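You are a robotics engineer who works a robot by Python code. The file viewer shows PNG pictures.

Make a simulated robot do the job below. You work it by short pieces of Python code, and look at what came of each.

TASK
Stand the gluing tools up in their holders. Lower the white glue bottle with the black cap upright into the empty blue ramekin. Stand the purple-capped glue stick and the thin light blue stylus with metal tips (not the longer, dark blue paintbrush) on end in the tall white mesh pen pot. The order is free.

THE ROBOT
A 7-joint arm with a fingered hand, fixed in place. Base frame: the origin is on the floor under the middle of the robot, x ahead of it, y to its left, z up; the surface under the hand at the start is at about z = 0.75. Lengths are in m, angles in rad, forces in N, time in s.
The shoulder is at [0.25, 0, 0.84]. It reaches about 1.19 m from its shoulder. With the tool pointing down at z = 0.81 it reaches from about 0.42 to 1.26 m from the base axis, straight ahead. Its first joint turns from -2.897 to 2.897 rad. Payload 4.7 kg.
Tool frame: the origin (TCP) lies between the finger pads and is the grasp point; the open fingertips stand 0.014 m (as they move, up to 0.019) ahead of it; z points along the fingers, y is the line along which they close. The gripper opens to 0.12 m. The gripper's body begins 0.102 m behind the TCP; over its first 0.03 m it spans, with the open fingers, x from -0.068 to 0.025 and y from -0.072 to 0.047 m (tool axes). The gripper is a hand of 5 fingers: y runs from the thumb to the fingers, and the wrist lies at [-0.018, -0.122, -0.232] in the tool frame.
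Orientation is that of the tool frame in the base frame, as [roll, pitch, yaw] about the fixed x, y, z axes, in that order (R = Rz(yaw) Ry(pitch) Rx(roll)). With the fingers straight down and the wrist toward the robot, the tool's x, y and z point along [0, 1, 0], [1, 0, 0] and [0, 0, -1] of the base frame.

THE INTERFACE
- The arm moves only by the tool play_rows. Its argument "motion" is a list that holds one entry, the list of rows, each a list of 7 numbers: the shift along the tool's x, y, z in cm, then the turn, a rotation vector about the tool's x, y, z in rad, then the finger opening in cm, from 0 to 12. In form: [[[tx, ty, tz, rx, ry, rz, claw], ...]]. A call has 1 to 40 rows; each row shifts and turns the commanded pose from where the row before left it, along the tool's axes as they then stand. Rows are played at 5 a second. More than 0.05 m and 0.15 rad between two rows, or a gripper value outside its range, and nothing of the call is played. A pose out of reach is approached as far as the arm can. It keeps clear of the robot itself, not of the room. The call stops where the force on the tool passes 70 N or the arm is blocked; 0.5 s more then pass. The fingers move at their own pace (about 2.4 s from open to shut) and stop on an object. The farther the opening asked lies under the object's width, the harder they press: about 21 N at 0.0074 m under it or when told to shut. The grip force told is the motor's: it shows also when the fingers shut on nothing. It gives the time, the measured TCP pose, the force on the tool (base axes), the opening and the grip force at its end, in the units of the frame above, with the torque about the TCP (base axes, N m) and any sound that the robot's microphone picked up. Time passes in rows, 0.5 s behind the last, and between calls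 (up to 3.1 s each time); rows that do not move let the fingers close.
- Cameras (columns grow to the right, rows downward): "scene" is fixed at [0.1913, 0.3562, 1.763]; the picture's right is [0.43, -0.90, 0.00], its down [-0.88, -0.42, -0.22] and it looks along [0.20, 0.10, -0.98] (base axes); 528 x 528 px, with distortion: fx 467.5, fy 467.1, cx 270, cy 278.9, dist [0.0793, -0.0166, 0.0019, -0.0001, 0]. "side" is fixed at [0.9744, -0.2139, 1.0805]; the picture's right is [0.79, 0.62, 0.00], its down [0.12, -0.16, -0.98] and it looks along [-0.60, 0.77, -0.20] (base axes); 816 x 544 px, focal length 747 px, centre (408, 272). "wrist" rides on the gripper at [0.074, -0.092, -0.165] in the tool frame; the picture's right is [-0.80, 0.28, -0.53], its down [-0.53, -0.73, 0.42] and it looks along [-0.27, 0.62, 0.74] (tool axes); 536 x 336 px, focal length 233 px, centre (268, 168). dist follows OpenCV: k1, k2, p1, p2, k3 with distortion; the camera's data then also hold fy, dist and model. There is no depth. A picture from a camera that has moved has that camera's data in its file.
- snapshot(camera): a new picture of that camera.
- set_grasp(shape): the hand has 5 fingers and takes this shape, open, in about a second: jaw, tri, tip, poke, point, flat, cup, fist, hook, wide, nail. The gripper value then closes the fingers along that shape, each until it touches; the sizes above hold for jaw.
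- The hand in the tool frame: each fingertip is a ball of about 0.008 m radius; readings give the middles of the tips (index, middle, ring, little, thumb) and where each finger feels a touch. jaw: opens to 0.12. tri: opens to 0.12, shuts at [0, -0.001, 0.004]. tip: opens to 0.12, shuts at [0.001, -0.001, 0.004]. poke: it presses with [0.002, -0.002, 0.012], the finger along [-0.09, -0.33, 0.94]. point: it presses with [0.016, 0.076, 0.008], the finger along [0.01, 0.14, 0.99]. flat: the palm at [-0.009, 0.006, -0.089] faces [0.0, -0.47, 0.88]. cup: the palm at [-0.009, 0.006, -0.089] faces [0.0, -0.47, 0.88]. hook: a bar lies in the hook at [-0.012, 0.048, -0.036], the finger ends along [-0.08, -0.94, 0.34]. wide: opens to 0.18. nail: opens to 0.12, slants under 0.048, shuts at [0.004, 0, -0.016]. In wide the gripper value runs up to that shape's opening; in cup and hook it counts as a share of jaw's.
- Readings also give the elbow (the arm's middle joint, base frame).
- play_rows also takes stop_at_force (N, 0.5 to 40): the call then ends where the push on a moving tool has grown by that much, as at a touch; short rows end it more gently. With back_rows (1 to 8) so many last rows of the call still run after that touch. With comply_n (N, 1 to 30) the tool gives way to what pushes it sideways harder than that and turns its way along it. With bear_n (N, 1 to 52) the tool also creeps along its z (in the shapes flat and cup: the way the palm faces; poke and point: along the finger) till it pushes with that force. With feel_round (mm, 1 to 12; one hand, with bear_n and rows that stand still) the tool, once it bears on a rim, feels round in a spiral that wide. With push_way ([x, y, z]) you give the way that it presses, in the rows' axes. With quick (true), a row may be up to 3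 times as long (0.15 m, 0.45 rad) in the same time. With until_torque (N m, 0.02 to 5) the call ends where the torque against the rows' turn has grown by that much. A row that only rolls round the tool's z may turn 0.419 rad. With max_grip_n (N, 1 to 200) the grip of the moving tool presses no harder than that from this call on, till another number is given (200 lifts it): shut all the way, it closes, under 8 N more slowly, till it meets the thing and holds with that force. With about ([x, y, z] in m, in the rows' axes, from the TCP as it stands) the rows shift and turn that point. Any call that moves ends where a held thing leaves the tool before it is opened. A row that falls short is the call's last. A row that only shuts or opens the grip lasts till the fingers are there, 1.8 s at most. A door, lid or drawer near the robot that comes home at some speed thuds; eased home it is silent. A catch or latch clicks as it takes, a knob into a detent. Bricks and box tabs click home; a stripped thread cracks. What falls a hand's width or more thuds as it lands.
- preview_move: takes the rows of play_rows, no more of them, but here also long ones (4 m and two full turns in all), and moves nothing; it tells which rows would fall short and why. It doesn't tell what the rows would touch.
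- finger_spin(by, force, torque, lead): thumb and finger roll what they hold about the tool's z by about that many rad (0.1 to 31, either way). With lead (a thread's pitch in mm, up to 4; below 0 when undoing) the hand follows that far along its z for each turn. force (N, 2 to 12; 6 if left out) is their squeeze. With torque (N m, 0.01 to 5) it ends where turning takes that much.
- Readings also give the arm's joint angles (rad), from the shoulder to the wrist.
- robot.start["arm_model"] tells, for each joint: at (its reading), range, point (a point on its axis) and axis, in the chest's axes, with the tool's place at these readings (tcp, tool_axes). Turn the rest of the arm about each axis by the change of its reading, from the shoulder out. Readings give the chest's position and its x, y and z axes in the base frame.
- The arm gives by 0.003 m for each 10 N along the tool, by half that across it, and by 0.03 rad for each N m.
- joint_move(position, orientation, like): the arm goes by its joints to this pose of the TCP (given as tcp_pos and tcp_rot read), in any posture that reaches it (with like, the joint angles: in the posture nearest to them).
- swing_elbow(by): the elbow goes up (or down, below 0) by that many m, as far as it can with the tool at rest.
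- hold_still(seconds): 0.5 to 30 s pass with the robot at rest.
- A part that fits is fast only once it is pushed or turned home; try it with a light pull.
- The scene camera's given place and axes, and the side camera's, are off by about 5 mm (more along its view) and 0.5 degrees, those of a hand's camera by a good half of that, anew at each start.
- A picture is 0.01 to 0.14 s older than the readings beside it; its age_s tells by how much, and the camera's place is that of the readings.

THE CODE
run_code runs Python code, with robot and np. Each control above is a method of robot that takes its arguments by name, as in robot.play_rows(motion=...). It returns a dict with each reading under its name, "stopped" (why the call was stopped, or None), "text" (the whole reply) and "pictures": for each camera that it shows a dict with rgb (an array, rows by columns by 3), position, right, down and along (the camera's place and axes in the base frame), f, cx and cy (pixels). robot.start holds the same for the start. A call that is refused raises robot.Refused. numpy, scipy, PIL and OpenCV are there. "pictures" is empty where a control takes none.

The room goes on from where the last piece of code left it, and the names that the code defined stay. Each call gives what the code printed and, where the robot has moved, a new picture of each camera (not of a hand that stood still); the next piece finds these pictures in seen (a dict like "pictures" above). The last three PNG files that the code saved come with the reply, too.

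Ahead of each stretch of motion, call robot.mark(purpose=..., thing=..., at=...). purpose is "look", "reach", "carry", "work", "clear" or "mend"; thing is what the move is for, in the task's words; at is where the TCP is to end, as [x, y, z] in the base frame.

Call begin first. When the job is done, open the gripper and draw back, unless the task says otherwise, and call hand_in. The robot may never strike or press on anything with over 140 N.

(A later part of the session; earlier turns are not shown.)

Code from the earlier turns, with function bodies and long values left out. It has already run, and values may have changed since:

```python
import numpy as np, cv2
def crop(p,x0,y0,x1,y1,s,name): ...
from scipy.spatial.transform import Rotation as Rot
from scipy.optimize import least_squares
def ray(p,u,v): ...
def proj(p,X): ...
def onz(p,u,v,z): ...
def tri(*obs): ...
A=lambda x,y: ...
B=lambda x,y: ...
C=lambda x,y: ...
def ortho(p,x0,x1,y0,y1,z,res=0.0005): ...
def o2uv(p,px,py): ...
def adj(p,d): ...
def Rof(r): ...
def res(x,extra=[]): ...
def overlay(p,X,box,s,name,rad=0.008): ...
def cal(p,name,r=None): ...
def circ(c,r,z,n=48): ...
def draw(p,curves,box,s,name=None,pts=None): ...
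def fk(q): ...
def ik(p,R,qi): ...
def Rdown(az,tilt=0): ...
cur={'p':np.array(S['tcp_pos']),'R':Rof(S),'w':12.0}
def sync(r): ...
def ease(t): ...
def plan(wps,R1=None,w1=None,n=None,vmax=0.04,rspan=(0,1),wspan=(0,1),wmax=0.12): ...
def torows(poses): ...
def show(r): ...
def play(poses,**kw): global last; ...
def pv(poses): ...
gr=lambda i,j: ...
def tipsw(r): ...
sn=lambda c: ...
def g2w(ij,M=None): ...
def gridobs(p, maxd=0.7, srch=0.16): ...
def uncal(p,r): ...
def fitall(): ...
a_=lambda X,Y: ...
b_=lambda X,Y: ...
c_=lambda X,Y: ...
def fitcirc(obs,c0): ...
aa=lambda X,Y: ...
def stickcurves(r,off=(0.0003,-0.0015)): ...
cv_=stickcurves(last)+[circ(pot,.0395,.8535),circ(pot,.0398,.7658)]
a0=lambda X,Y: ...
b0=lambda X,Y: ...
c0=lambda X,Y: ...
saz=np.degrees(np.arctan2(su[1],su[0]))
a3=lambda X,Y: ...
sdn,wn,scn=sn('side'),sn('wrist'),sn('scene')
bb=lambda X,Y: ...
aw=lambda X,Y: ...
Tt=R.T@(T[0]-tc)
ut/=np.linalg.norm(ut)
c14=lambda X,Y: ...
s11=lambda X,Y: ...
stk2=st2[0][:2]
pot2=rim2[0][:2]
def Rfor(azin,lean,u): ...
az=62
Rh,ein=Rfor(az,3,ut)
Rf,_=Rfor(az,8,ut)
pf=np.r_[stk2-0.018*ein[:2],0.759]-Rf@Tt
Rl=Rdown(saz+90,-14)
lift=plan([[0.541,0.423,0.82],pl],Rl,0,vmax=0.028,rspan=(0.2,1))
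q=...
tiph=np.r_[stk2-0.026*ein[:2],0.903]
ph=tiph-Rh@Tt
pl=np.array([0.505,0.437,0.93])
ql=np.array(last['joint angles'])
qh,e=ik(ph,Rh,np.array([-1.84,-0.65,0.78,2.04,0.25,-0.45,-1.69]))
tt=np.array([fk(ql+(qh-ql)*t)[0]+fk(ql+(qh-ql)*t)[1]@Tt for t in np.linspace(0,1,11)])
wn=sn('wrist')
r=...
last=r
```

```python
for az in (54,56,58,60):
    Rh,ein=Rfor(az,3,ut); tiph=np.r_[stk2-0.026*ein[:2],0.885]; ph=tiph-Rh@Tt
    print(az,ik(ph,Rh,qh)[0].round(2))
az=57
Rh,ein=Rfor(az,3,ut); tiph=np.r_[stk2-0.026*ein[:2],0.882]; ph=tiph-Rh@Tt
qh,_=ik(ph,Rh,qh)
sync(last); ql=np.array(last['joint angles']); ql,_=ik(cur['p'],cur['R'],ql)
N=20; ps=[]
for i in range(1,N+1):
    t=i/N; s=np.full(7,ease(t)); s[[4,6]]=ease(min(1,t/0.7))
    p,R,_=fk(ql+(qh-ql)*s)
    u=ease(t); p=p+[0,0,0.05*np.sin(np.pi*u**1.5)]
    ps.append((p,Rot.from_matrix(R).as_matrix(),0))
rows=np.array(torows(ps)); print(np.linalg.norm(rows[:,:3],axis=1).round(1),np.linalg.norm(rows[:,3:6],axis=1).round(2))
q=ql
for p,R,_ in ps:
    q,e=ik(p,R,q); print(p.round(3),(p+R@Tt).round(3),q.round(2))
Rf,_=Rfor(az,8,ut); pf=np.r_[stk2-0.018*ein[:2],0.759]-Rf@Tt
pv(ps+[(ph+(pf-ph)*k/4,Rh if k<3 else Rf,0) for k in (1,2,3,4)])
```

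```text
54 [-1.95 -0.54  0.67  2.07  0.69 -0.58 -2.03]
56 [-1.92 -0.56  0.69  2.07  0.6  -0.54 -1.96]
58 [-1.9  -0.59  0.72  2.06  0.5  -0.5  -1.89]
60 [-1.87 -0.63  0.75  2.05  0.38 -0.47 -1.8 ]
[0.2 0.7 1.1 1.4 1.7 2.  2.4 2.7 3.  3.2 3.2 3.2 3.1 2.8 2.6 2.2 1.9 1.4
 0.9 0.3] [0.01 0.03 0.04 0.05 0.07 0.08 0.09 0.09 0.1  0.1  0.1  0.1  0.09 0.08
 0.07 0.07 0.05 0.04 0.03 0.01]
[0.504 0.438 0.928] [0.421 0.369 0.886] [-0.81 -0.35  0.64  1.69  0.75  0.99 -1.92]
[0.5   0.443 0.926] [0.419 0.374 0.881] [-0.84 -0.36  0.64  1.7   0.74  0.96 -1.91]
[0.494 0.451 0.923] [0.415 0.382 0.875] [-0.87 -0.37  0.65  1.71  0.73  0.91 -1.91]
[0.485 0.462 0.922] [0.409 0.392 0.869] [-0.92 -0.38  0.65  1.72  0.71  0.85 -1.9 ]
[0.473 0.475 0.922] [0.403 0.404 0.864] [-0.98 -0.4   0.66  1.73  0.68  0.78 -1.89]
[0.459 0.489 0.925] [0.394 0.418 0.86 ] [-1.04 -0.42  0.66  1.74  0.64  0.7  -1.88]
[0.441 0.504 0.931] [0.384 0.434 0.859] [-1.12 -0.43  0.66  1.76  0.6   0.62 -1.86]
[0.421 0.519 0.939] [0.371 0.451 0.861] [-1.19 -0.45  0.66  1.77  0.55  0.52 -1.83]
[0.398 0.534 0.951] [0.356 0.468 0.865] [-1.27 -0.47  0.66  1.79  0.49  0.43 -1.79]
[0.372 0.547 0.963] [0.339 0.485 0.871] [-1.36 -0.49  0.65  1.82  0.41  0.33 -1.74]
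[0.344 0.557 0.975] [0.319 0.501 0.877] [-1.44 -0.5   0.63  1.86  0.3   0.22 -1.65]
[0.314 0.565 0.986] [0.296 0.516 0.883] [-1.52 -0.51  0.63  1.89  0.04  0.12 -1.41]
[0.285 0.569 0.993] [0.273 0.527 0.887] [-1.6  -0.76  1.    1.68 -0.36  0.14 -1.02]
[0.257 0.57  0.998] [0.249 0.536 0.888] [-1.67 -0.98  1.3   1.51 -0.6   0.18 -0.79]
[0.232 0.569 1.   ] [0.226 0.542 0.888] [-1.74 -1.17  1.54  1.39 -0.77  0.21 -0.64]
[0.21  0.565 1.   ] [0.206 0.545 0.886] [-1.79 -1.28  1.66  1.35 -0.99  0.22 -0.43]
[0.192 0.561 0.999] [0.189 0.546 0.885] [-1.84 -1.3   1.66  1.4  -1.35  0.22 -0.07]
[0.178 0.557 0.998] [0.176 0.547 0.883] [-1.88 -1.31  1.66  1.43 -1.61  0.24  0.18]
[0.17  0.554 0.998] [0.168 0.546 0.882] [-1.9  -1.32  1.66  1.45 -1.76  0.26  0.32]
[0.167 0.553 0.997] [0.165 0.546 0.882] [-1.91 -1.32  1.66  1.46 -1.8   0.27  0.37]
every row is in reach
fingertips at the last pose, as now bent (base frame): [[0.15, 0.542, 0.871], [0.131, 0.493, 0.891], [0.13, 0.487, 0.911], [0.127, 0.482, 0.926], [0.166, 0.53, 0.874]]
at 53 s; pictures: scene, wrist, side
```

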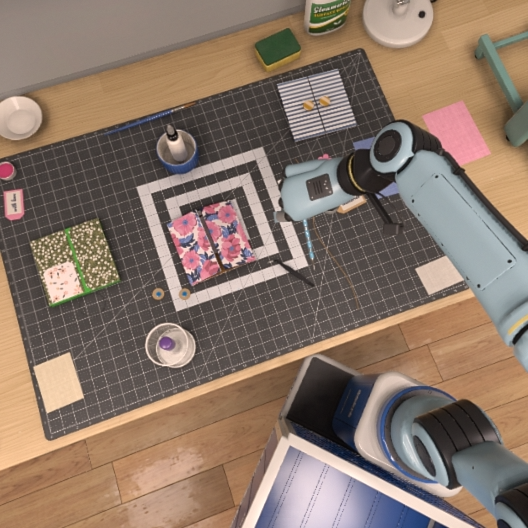

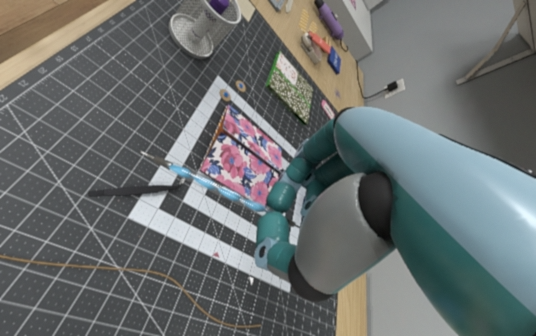

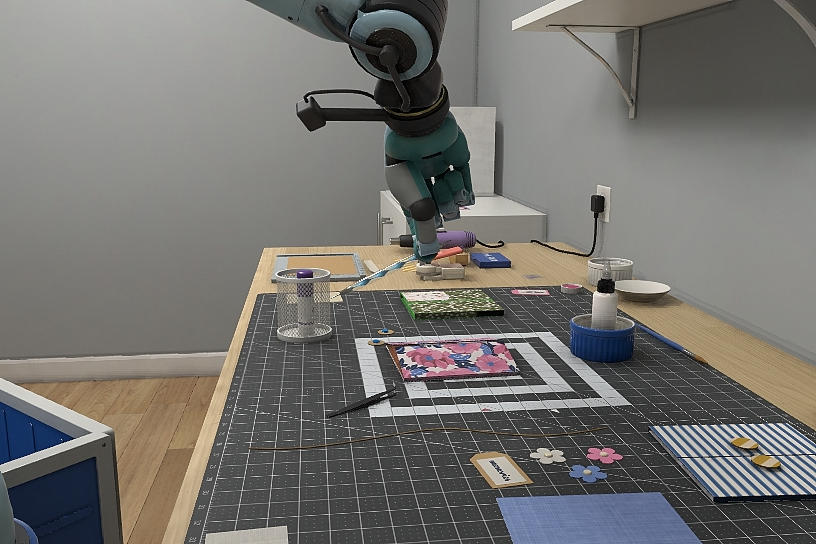

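```python
for az in (36,44):
    Rh,ein=Rfor(az,3,ut); tiph=np.r_[stk2-0.026*ein[:2],0.880]; ph=tiph-Rh@Tt
    ps=plan([[0.42,0.485,0.965],[0.27,0.54,1.0],ph],Rh,0,n=19,rspan=(0.1,1.0))
    Rf,_=Rfor(az,8,ut); pf=np.r_[stk2-0.018*ein[:2],0.759]-Rf@Tt
    allp=ps+[(ph+(pf-ph)*k/4,Rh if k<3 else Rf,0) for k in (1,2,3,4)]
    q=ql; print(az)
    for p,R,_ in allp:
        q,e=ik(p,R,q); print((p+R@Tt).round(3),q.round(2))
    print(fk(q)[2].round(2).tolist()); pv(allp)
```

```text
36
[0.42  0.369 0.889] [-0.81 -0.35  0.63  1.69  0.76  1.   -1.91]
[0.413 0.374 0.892] [-0.83 -0.35  0.63  1.69  0.75  0.99 -1.89]
[0.403 0.381 0.896] [-0.86 -0.36  0.63  1.7   0.75  0.97 -1.87]
[0.39  0.391 0.899] [-0.9  -0.39  0.62  1.71  0.75  0.92 -1.84]
[0.374 0.402 0.901] [-0.96 -0.42  0.63  1.73  0.74  0.85 -1.82]
[0.356 0.416 0.902] [-1.03 -0.46  0.63  1.76  0.72  0.76 -1.79]
[0.337 0.43  0.902] [-1.12 -0.5   0.63  1.79  0.68  0.65 -1.74]
[0.317 0.445 0.902] [-1.22 -0.53  0.62  1.83  0.61  0.52 -1.65]
[0.296 0.461 0.902] [-1.33 -0.55  0.59  1.88  0.45  0.38 -1.49]
[0.276 0.476 0.902] [-1.46 -0.56  0.58  1.91  0.08  0.26 -1.13]
[0.256 0.491 0.9  ] [-1.58 -0.75  0.89  1.74 -0.48  0.29 -0.58]
[0.236 0.505 0.897] [-1.7  -0.91  1.16  1.58 -0.85  0.38 -0.24]
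[0.218 0.517 0.893] [-1.82 -1.01  1.34  1.47 -1.09  0.48 -0.03]
[0.201 0.527 0.889] [-1.91 -1.06  1.46  1.4  -1.27  0.57  0.1 ]
[0.187 0.536 0.886] [-1.99 -1.08  1.54  1.35 -1.4   0.66  0.19]
[0.175 0.543 0.884] [-2.04 -1.09  1.59  1.31 -1.49  0.73  0.25]
[0.166 0.549 0.882] [-2.08 -1.08  1.63  1.28 -1.56  0.78  0.29]
[0.16  0.552 0.88 ] [-2.11 -1.08  1.65  1.27 -1.59  0.82  0.31]
[0.158 0.553 0.88 ] [-2.12 -1.07  1.66  1.26 -1.61  0.83  0.32]
[0.158 0.552 0.85 ] [-2.12 -1.05  1.66  1.31 -1.68  0.83  0.42]
[0.158 0.552 0.82 ] [-2.12 -1.02  1.66  1.36 -1.74  0.85  0.52]
[0.165 0.558 0.789] [-2.13 -0.94  1.66  1.41 -1.91  0.93  0.67]
[0.165 0.557 0.759] [-2.13 -0.89  1.66  1.44 -1.96  0.96  0.76]
[[0.25, 0.0, 0.68], [0.25, -0.0, 0.84], [0.35, -0.16, 0.99], [0.24, 0.01, 1.14], [0.17, 0.12, 1.09], [0.05, 0.32, 0.92], [0.07, 0.39, 0.91]]
every row is in reach
fingertips at the last pose, as now bent (base frame): [[0.142, 0.554, 0.871], [0.107, 0.515, 0.891], [0.104, 0.51, 0.912], [0.1, 0.507, 0.926], [0.153, 0.537, 0.874]]
44
[0.42  0.369 0.889] [-0.81 -0.35  0.63  1.69  0.76  1.   -1.91]
[0.413 0.374 0.892] [-0.83 -0.35  0.63  1.69  0.75  0.99 -1.89]
[0.403 0.381 0.896] [-0.86 -0.36  0.63  1.7   0.75  0.97 -1.87]
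[0.39  0.39  0.899] [-0.9  -0.39  0.63  1.71  0.75  0.93 -1.85]
[0.375 0.402 0.901] [-0.95 -0.42  0.63  1.73  0.75  0.86 -1.84]
[0.358 0.415 0.902] [-1.02 -0.46  0.63  1.76  0.75  0.78 -1.83]
[0.338 0.428 0.902] [-1.1  -0.51  0.64  1.79  0.73  0.68 -1.81]
[0.319 0.443 0.902] [-1.19 -0.55  0.64  1.82  0.7   0.56 -1.77]
[0.299 0.459 0.902] [-1.3  -0.57  0.63  1.86  0.62  0.42 -1.7 ]
[0.279 0.474 0.901] [-1.41 -0.56  0.59  1.92  0.46  0.27 -1.55]
[0.259 0.489 0.9  ] [-1.53 -0.62  0.66  1.9  -0.06  0.17 -1.04]
[0.239 0.503 0.897] [-1.64 -0.91  1.11  1.63 -0.6   0.25 -0.53]
[0.221 0.514 0.893] [-1.75 -1.09  1.38  1.48 -0.9   0.34 -0.28]
[0.204 0.525 0.889] [-1.84 -1.2   1.56  1.38 -1.1   0.43 -0.12]
[0.189 0.534 0.886] [-1.92 -1.25  1.66  1.33 -1.28  0.49  0.01]
[0.177 0.541 0.884] [-1.98 -1.23  1.66  1.34 -1.46  0.54  0.16]
[0.168 0.546 0.882] [-2.02 -1.2   1.66  1.35 -1.57  0.59  0.25]
[0.163 0.549 0.88 ] [-2.05 -1.18  1.66  1.35 -1.64  0.62  0.3 ]
[0.161 0.55  0.88 ] [-2.06 -1.18  1.66  1.36 -1.66  0.63  0.31]
[0.16 0.55 0.85] [-2.06 -1.16  1.66  1.41 -1.76  0.65  0.44]
[0.16  0.549 0.82 ] [-2.06 -1.12  1.66  1.45 -1.86  0.66  0.56]
[0.167 0.556 0.789] [-2.07 -1.06  1.66  1.52 -2.07  0.77  0.75]
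[0.166 0.555 0.759] [-2.07 -1.    1.66  1.55 -2.14  0.82  0.85]
[[0.25, 0.0, 0.68], [0.25, -0.0, 0.84], [0.35, -0.18, 0.97], [0.26, -0.02, 1.14], [0.19, 0.1, 1.09], [0.08, 0.31, 0.92], [0.09, 0.38, 0.91]]
every row is in reach
fingertips at the last pose, as now bent (base frame): [[0.145, 0.549, 0.871], [0.115, 0.506, 0.891], [0.113, 0.501, 0.912], [0.109, 0.496, 0.926], [0.158, 0.534, 0.874]]
at 53 s; pictures: scene, wrist, side
```

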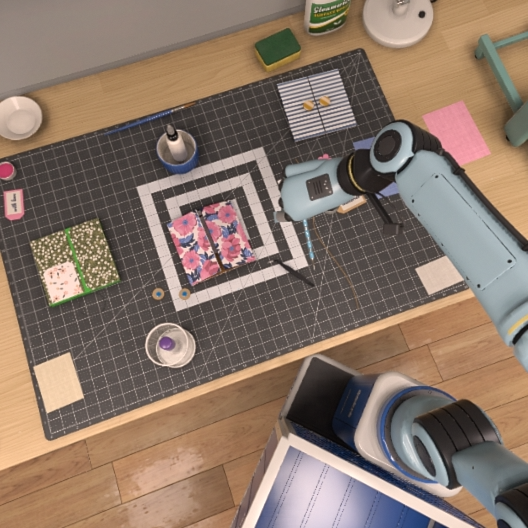

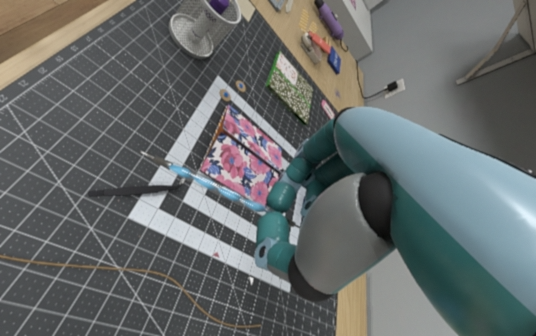

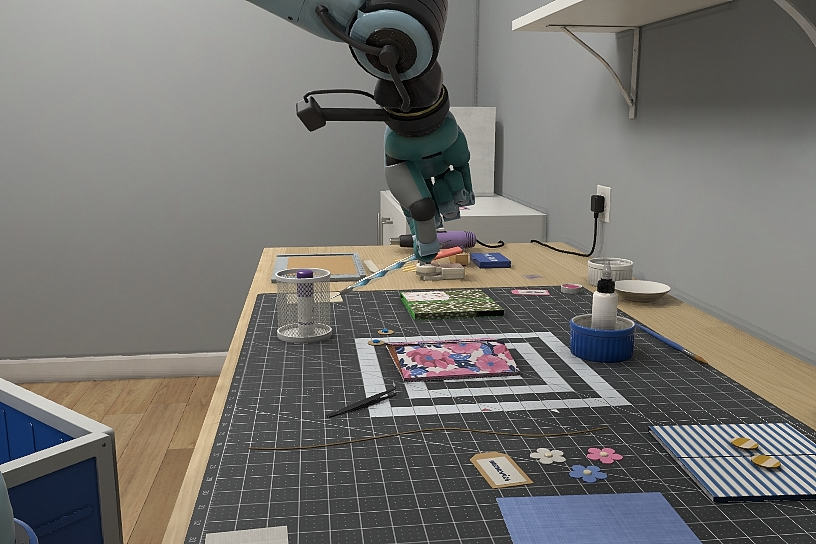

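```python
az=40
Rh,ein=Rfor(az,3,ut); tiph=np.r_[stk2-0.026*ein[:2],0.878]; ph=tiph-Rh@Tt
Rf,_=Rfor(az,8,ut); pf=np.r_[stk2-0.018*ein[:2],0.759]-Rf@Tt
ps=plan([[0.42,0.485,0.955],[0.27,0.54,0.988],ph],Rh,0,n=21,rspan=(0.22,1.0))
print(np.array([p+R@Tt for p,R,_ in ps])[:,2].round(3))
t=robot.preview_move(motion=[torows(ps+[(ph+(pf-ph)*k/4,Rh if k<3 else Rf,0) for k in (1,2,3,4)])])['text']; print(t)
assert 'every row is in reach' in t
robot.mark(purpose='carry',thing='light blue stylus',at=[float(v) for v in pf])
r=play(ps)
def stycurve(r): return np.array(r['tcp_pos'])+np.array([Tt,Tt-0.144*ut])@Rof(r).T
cv_=[stycurve(last),circ(pot2,.0395,.8532),circ(stk2,.012,.853)]
sdn,wn,scn=sn('side'),sn('wrist'),sn('scene')
draw(sdn,cv_,(220,140,350,350),6,'b.png'); draw(wn,cv_,(0,40,330,290),4,'a.png'); draw(scn,cv_,(110,300,220,400),9,'c.png')
```

```text
[0.888 0.89  0.893 0.897 0.902 0.904 0.905 0.905 0.904 0.902 0.899 0.896
 0.892 0.888 0.884 0.882 0.88  0.879 0.878 0.878 0.878]
every row is in reach
fingertips at the last pose, as now bent (base frame): [[0.143, 0.552, 0.871], [0.111, 0.511, 0.891], [0.108, 0.505, 0.912], [0.104, 0.501, 0.926], [0.155, 0.535, 0.874]]
clock: 57.7
tcp_pos: [0.1607, 0.5558, 0.9937]
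tcp_rot: [-2.99, 1.396, -2.296]
contact_force: [0.6, -0.2, -0.7]
torque: [0.01, 0.01, 0.03]
width: 0.0025
grip_force: 5.7
shape: nail
fingertips: [[0.0054, 0.0076, -0.0149], [-0.0101, -0.0031, -0.068], [-0.0294, -0.0061, -0.0751], [-0.0448, -0.0066, -0.0825], [0.003, -0.0116, -0.0179]]
touch: [[0.0015, 0.0014, -0.0091], -, -, -, [0.0024, -0.0051, -0.0107]]
joint angles: [-2.096, -0.972, 1.459, 1.457, -1.747, 0.754, 0.468]
elbow: [0.2726, -0.0434, 1.1714]
joints allow a turn about the tool's z of: [2.094, -3.665]
chest position: [0.2498, -0.0001, 0.84]
chest axes: [[1.0, 0.0, -0.0001], [0.0, 1.0, -0.0001], [0.0001, 0.0001, 1.0]]
cmd [0.1629 0.5569 0.9932] err [-0.0022 -0.0011  0.0005]
at 58 s; pictures: scene, wrist, side, b.png, a.png, c.png
```

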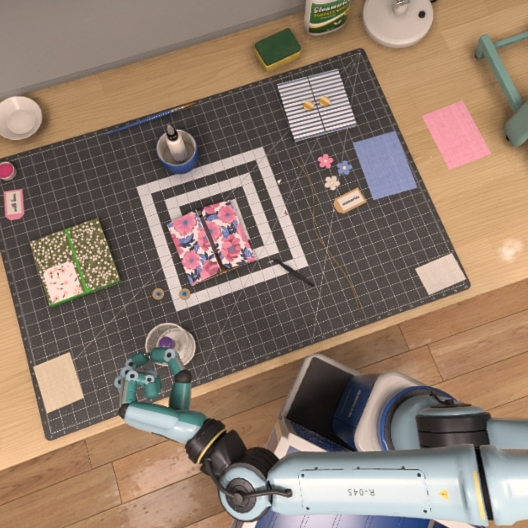

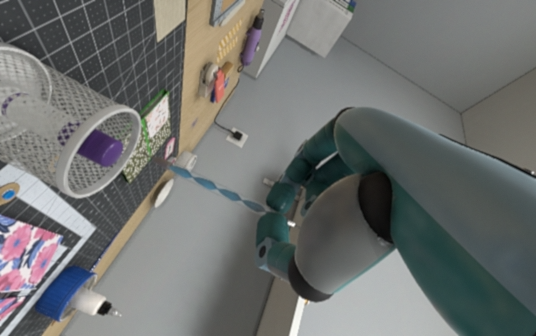

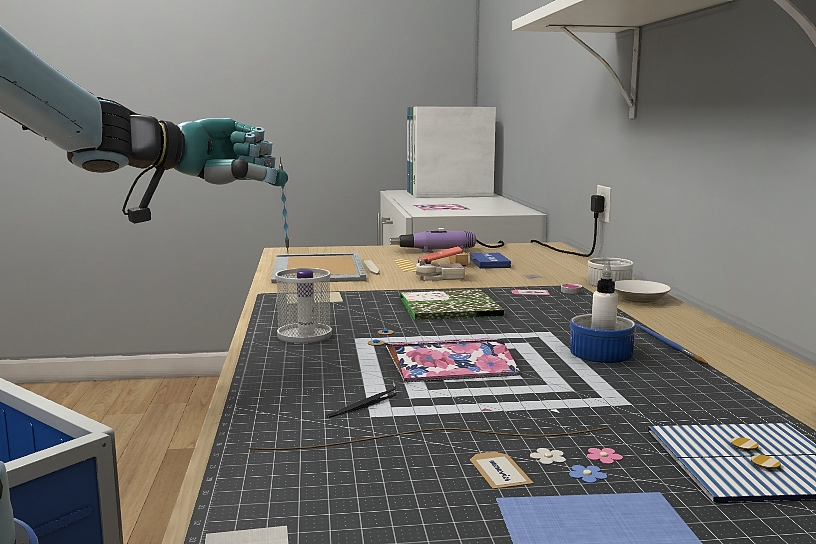

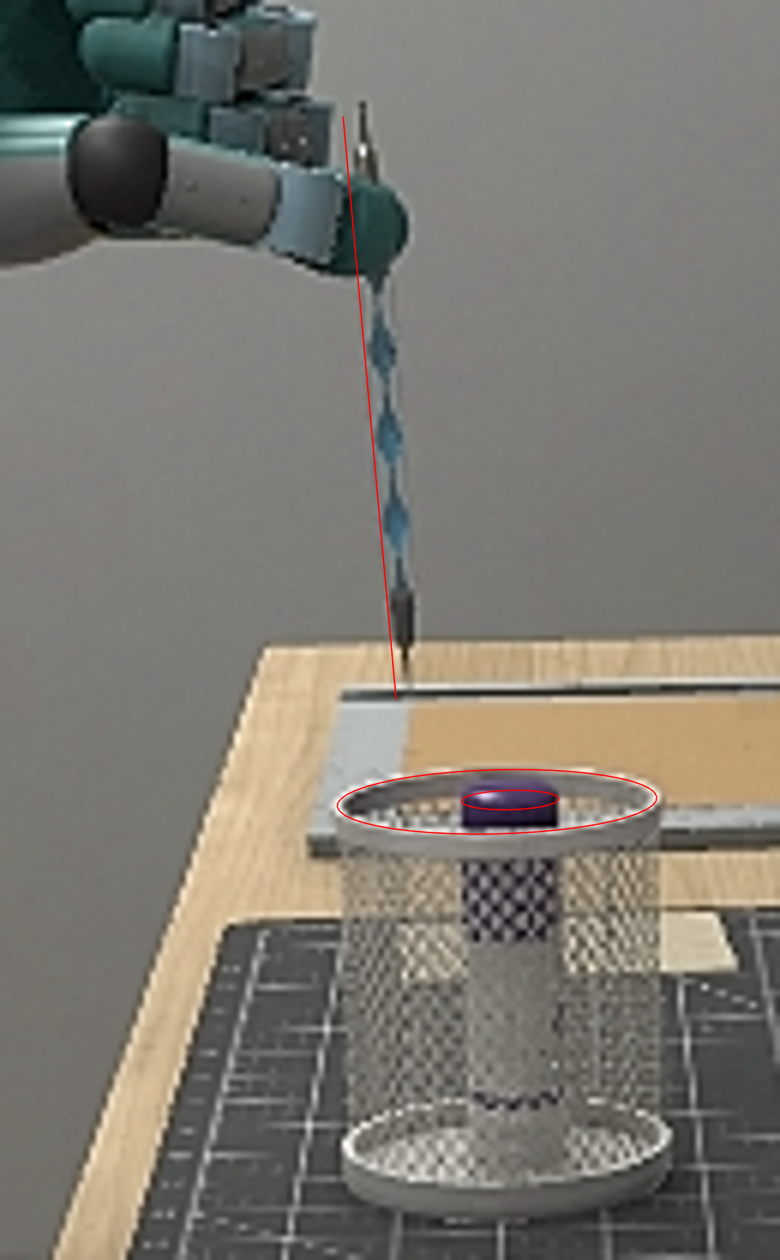

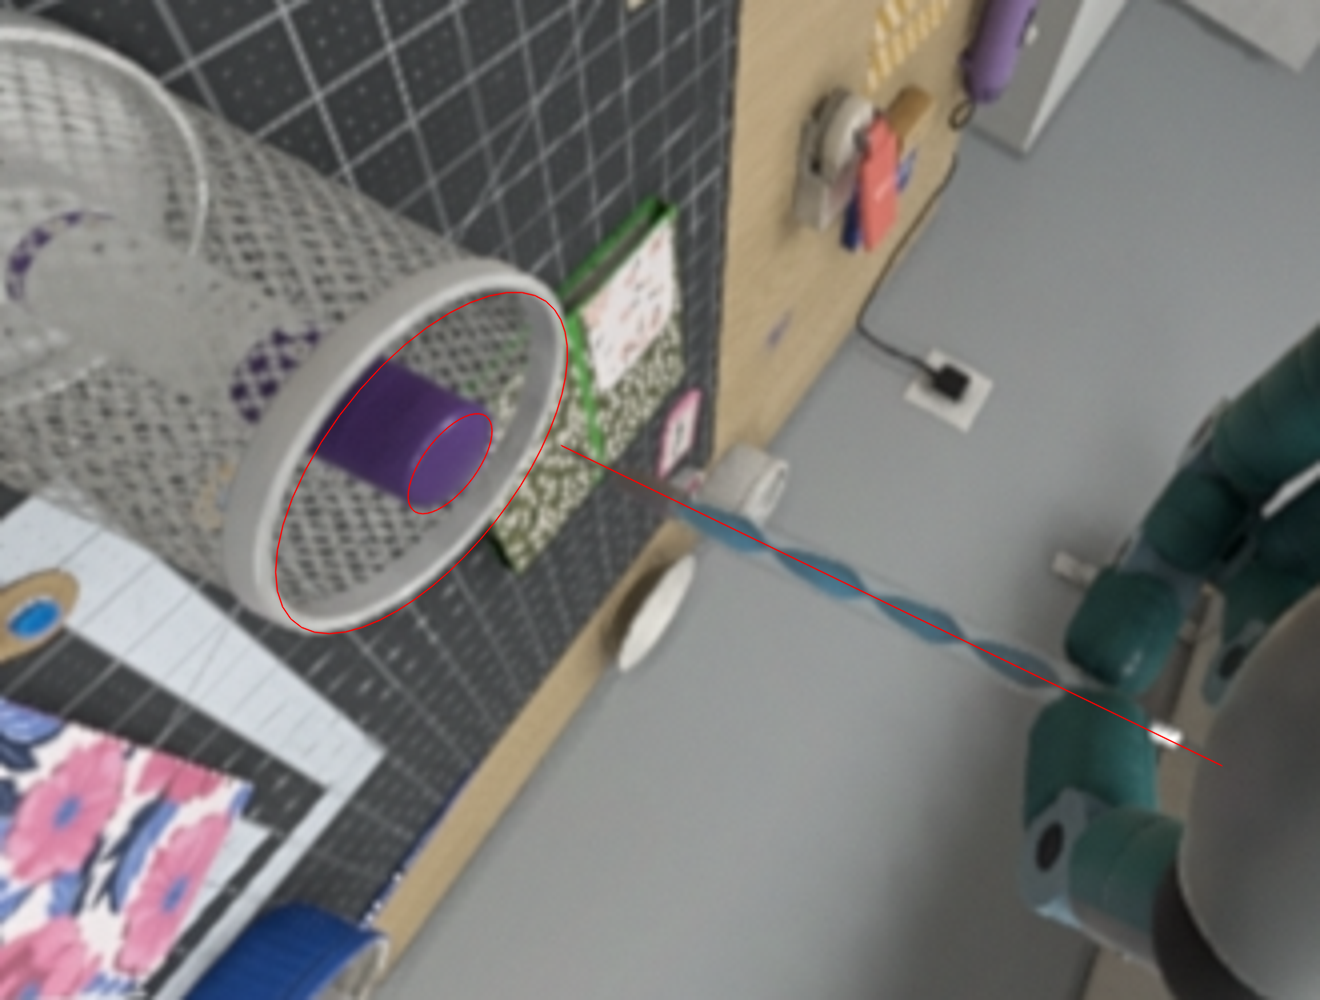

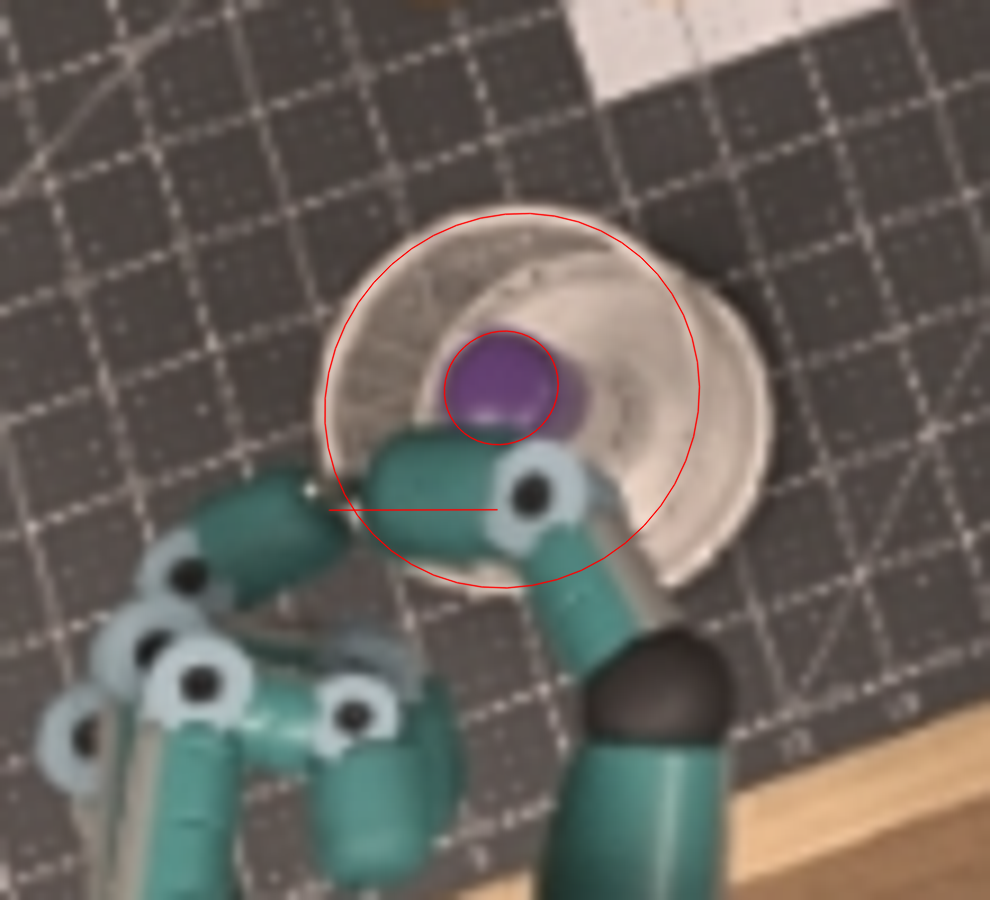

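```python
top=tri((sdn,220+363/6-.5,140+102/6-.5),(scn,110+311/9-.5,300+491/9-.5)); print(top)
go=gridobs(wn,maxd=.45,srch=.25); print(len(go))
def refit(p,go):
    c_=np.array([a[0] for a in go]);t_=np.array([a[1] for a in go]);uv=np.array([a[2] for a in go])
    def f(d):
        c=adj(p,d);a=proj(c,g2w(c_));b=proj(c,g2w(c_+.1*t_));e=b-a;e/=np.linalg.norm(e,axis=1)[:,None]
        return np.r_[((uv-a)[:,0]*e[:,1]-(uv-a)[:,1]*e[:,0])/.3,d[:3]/.003,d[3:]/.006]
    s=least_squares(f,np.zeros(6),x_scale=.001,loss='soft_l1'); print(s.x.round(4)); return adj(p,s.x)
wf=refit(wn,go)
tip=tri((sdn,220+406/6-.5,140+682/6-.5),(wf,100+204/5-.5,110+208/5-.5)); print(tip,np.linalg.norm(tip[0]-top[0]))
e_=ein[:2]; n_=np.array([-e_[1],e_[0]])
for nm,X in (('tip',tip[0]),('top',top[0]),('pot',pot2)): print(nm,((X[:2]-stk2)@e_).round(4),((X[:2]-stk2)@n_).round(4))
Tc=cur['R'].T@(tip[0]-cur['p']); uc=cur['R'].T@(tip[0]-top[0]); uc/=np.linalg.norm(uc); print(Tc,uc)
draw(wf,[np.array([top[0],tip[0]]),circ(pot2,.0395,.8532),circ(stk2,.012,.853)],(0,40,330,290),4,'a.png')
```

```text
(array([0.1535, 0.5491, 1.0254]), [0.0006, 0.0006])
48
[ 0.0019  0.001   0.0019 -0.0008  0.0003  0.0003]
(array([0.1595, 0.5522, 0.8818]), [0.0012, 0.0012]) 0.14375872147455965
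tip -0.0254 0.0007
top -0.032 0.0022
pot -0.0029 -0.0019
[0.11066079 0.00185821 0.01429274] [0.97461268 0.01905957 0.22308486]
at 58 s; pictures: a.png
```

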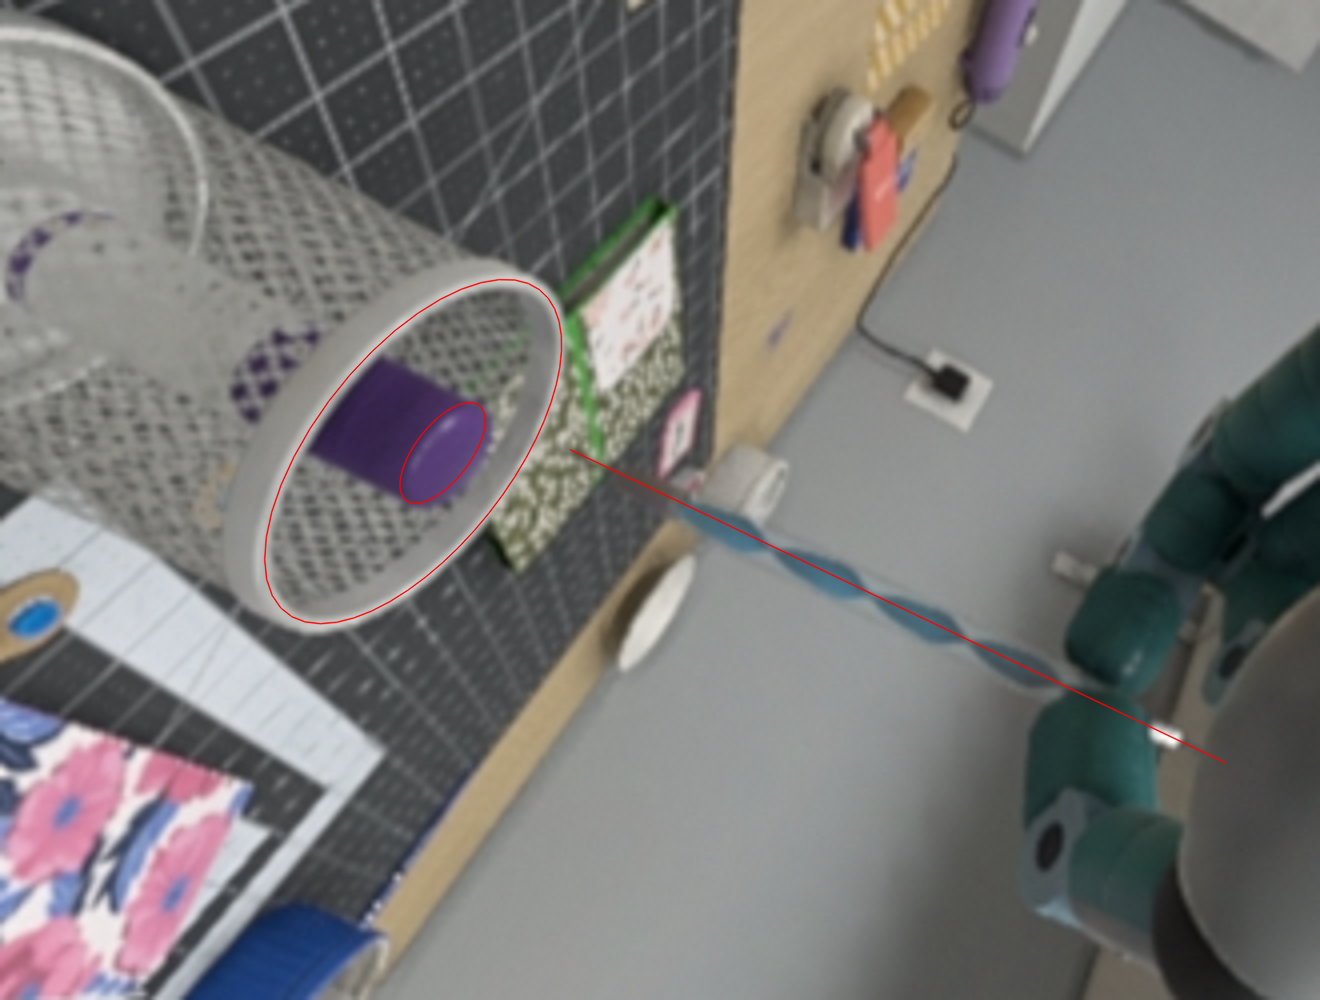

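```python
Rf,_=Rfor(az,8,uc); pf=np.r_[stk2-0.0195*ein[:2],0.7645]-Rf@Tc
ps=plan([pf],Rf,0,n=9,rspan=(0.2,1))
print(np.array([[(p+R@Tc)[2],((p+R@Tc)[:2]-stk2)@e_] for p,R,_ in ps]).round(4))
r=play(ps)
sdn,wn,scn=sn('side'),sn('wrist'),sn('scene')
cv_=[cur['p']+np.array([Tc,Tc-0.144*uc])@cur['R'].T,circ(pot2,.036,.759)]
draw(sdn,cv_,(230,220,350,350),9,'b.png'); draw(wn,[],(60,60,330,290),4,'a.png'); draw(scn,[],(125,310,215,400),11,'c.png')
```

```text
[[ 0.8778 -0.0256]
 [ 0.867  -0.026 ]
 [ 0.8514 -0.0258]
 [ 0.8328 -0.025 ]
 [ 0.8133 -0.0237]
 [ 0.7948 -0.0223]
 [ 0.7792 -0.0209]
 [ 0.7685 -0.0199]
 [ 0.7645 -0.0195]]
clock: 59.9
tcp_pos: [0.1585, 0.5522, 0.8768]
tcp_rot: [-2.957, 1.485, -2.263]
contact_force: [0.5, 0.7, 0.4]
torque: [0.02, -0.04, 0.0]
width: 0.0025
grip_force: 5.0
shape: nail
fingertips: [[0.0054, 0.0076, -0.0149], [-0.0101, -0.0031, -0.068], [-0.0294, -0.0061, -0.0751], [-0.0448, -0.0066, -0.0825], [0.003, -0.0116, -0.0179]]
touch: [[0.002, 0.0018, -0.0104], -, -, -, [0.0022, -0.0049, -0.0112]]
joint angles: [-2.117, -0.792, 1.48, 1.614, -2.114, 0.949, 0.915]
elbow: [0.2413, 0.01, 1.1727]
joints allow a turn about the tool's z of: [1.745, -3.665]
chest position: [0.2498, -0.0001, 0.84]
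chest axes: [[1.0, 0.0, -0.0001], [0.0, 1.0, -0.0001], [0.0001, 0.0001, 1.0]]
cmd [0.1606 0.5526 0.876 ] err [-0.0021 -0.0004  0.0008]
at 60 s; pictures: scene, wrist, side, b.png, a.png, c.png
```

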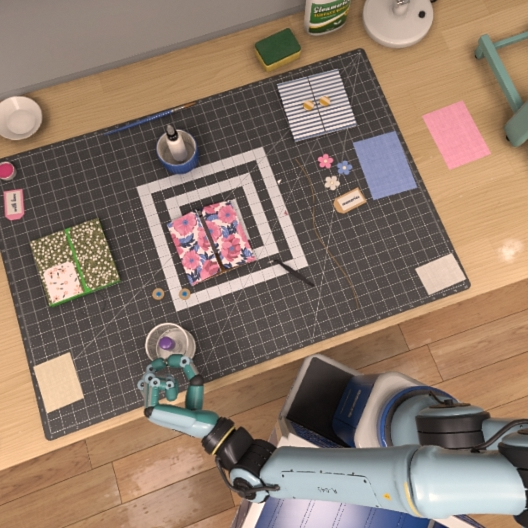

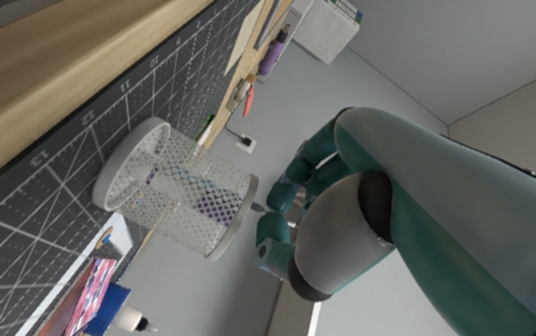

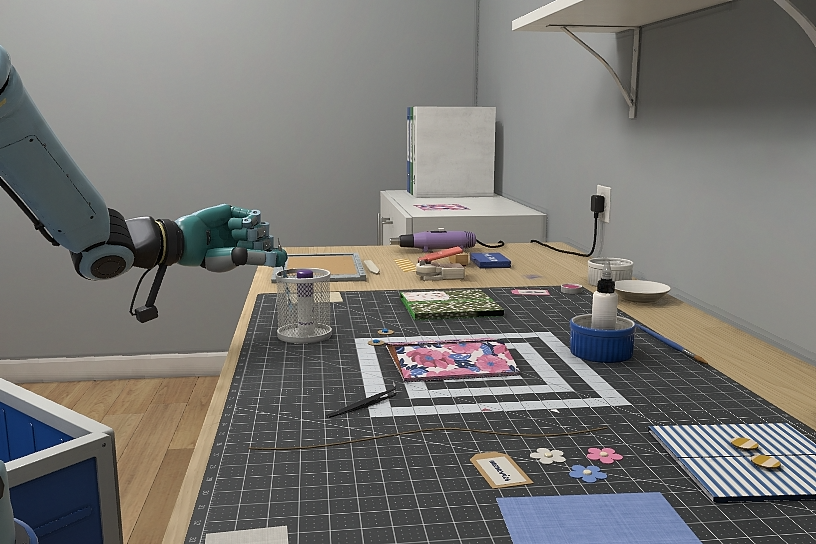

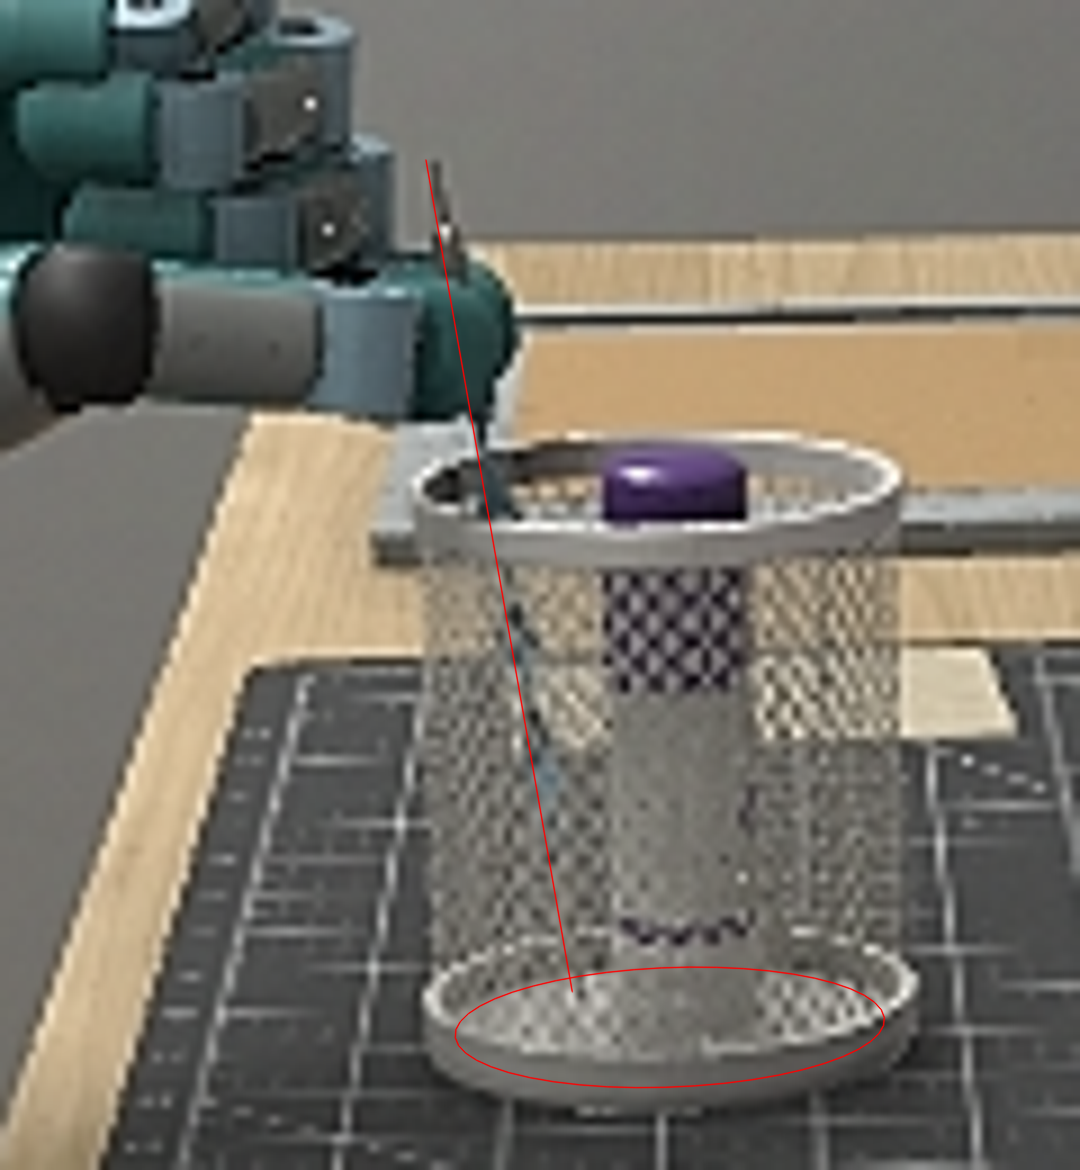

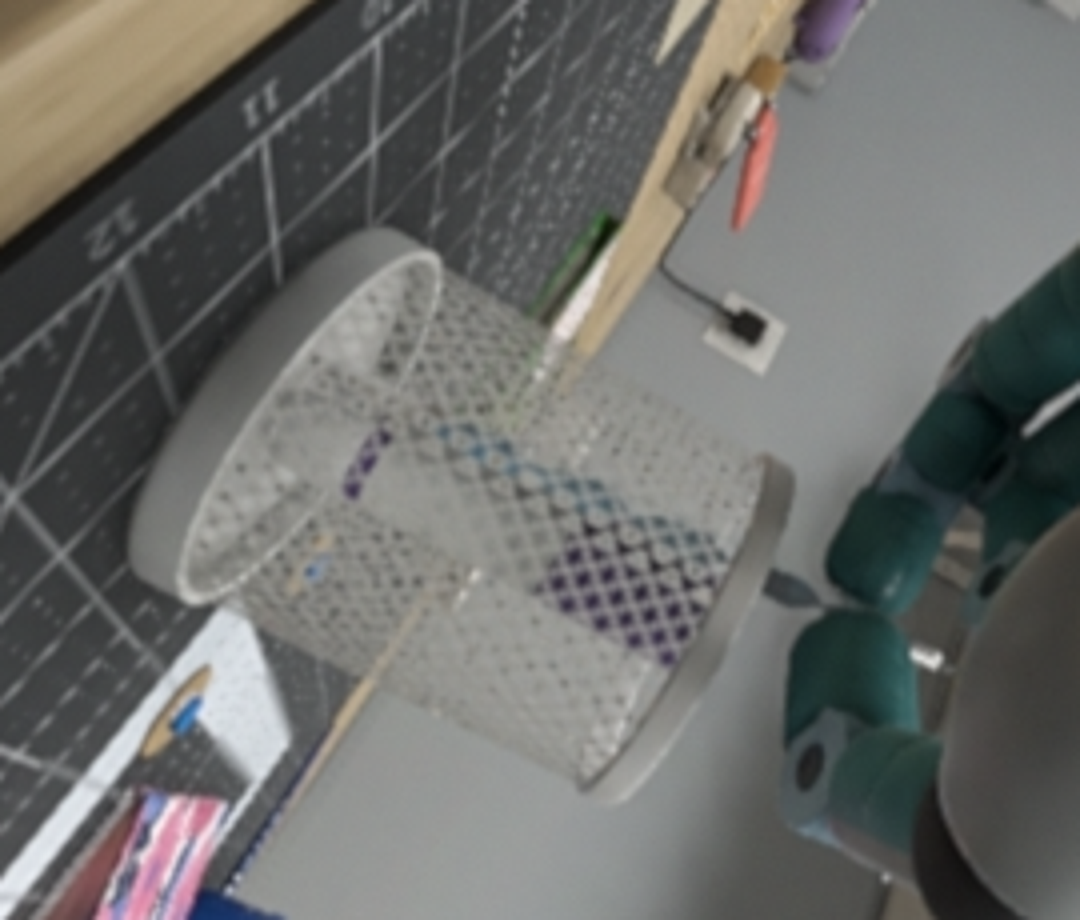

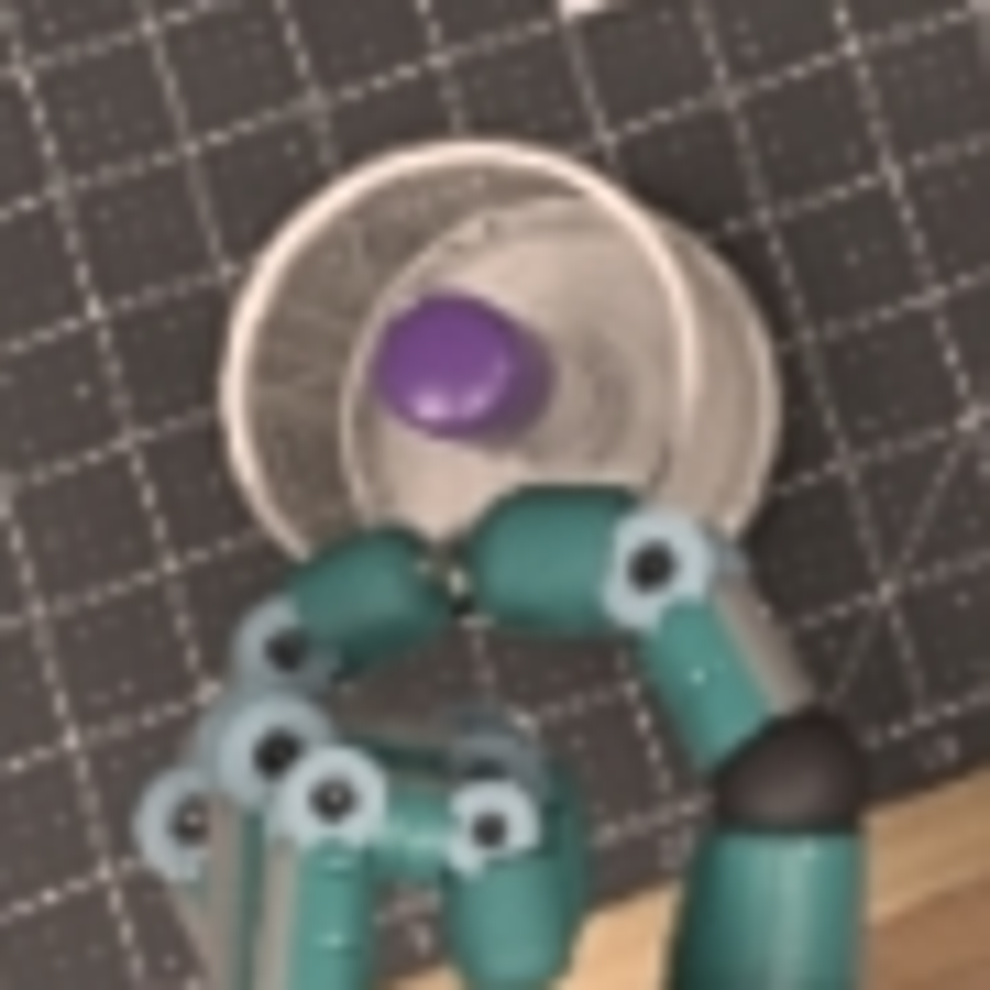

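```python
p=cur['p'].copy();R=cur['R']
ps=[(p-0.001*ein*min(1,k/3)+[0,0,-0.0015*k],R,0) for k in range(1,6)]
ps+=[ps[-1]]*2
r=play(ps,stop_at_force=1.2,back_rows=2)
draw(sn('side'),[circ(pot2,.036,.759)],(230,220,350,350),9,'b.png')
```

```text
clock: 61.9
tcp_pos: [0.1598, 0.5505, 0.872]
tcp_rot: [-2.977, 1.483, -2.282]
contact_force: [0.4, -0.3, 0.1]
mean force: [-0.3, 0.09, -0.39]
torque: [-0.01, -0.01, 0.01]
width: 0.0022
grip_force: 5.1
shape: nail
fingertips: [[0.0054, 0.0076, -0.0149], [-0.0101, -0.0031, -0.068], [-0.0294, -0.0061, -0.0751], [-0.0448, -0.0066, -0.0825], [0.003, -0.0116, -0.0179]]
touch: [[0.0027, 0.0027, -0.0095], -, -, -, [0.0021, -0.005, -0.0112]]
joint angles: [-2.119, -0.792, 1.485, 1.616, -2.114, 0.953, 0.92]
elbow: [0.2437, 0.0133, 1.1722]
joints allow a turn about the tool's z of: [1.745, -3.665]
a touch in row 5; it went on from row 6
chest position: [0.2498, -0.0001, 0.84]
chest axes: [[1.0, 0.0, -0.0001], [0.0, 1.0, -0.0001], [0.0001, 0.0001, 1.0]]
cmd [0.1598 0.5519 0.8685] err [-0.     -0.0014  0.0035]
at 62 s; pictures: scene, wrist, side, b.png
```

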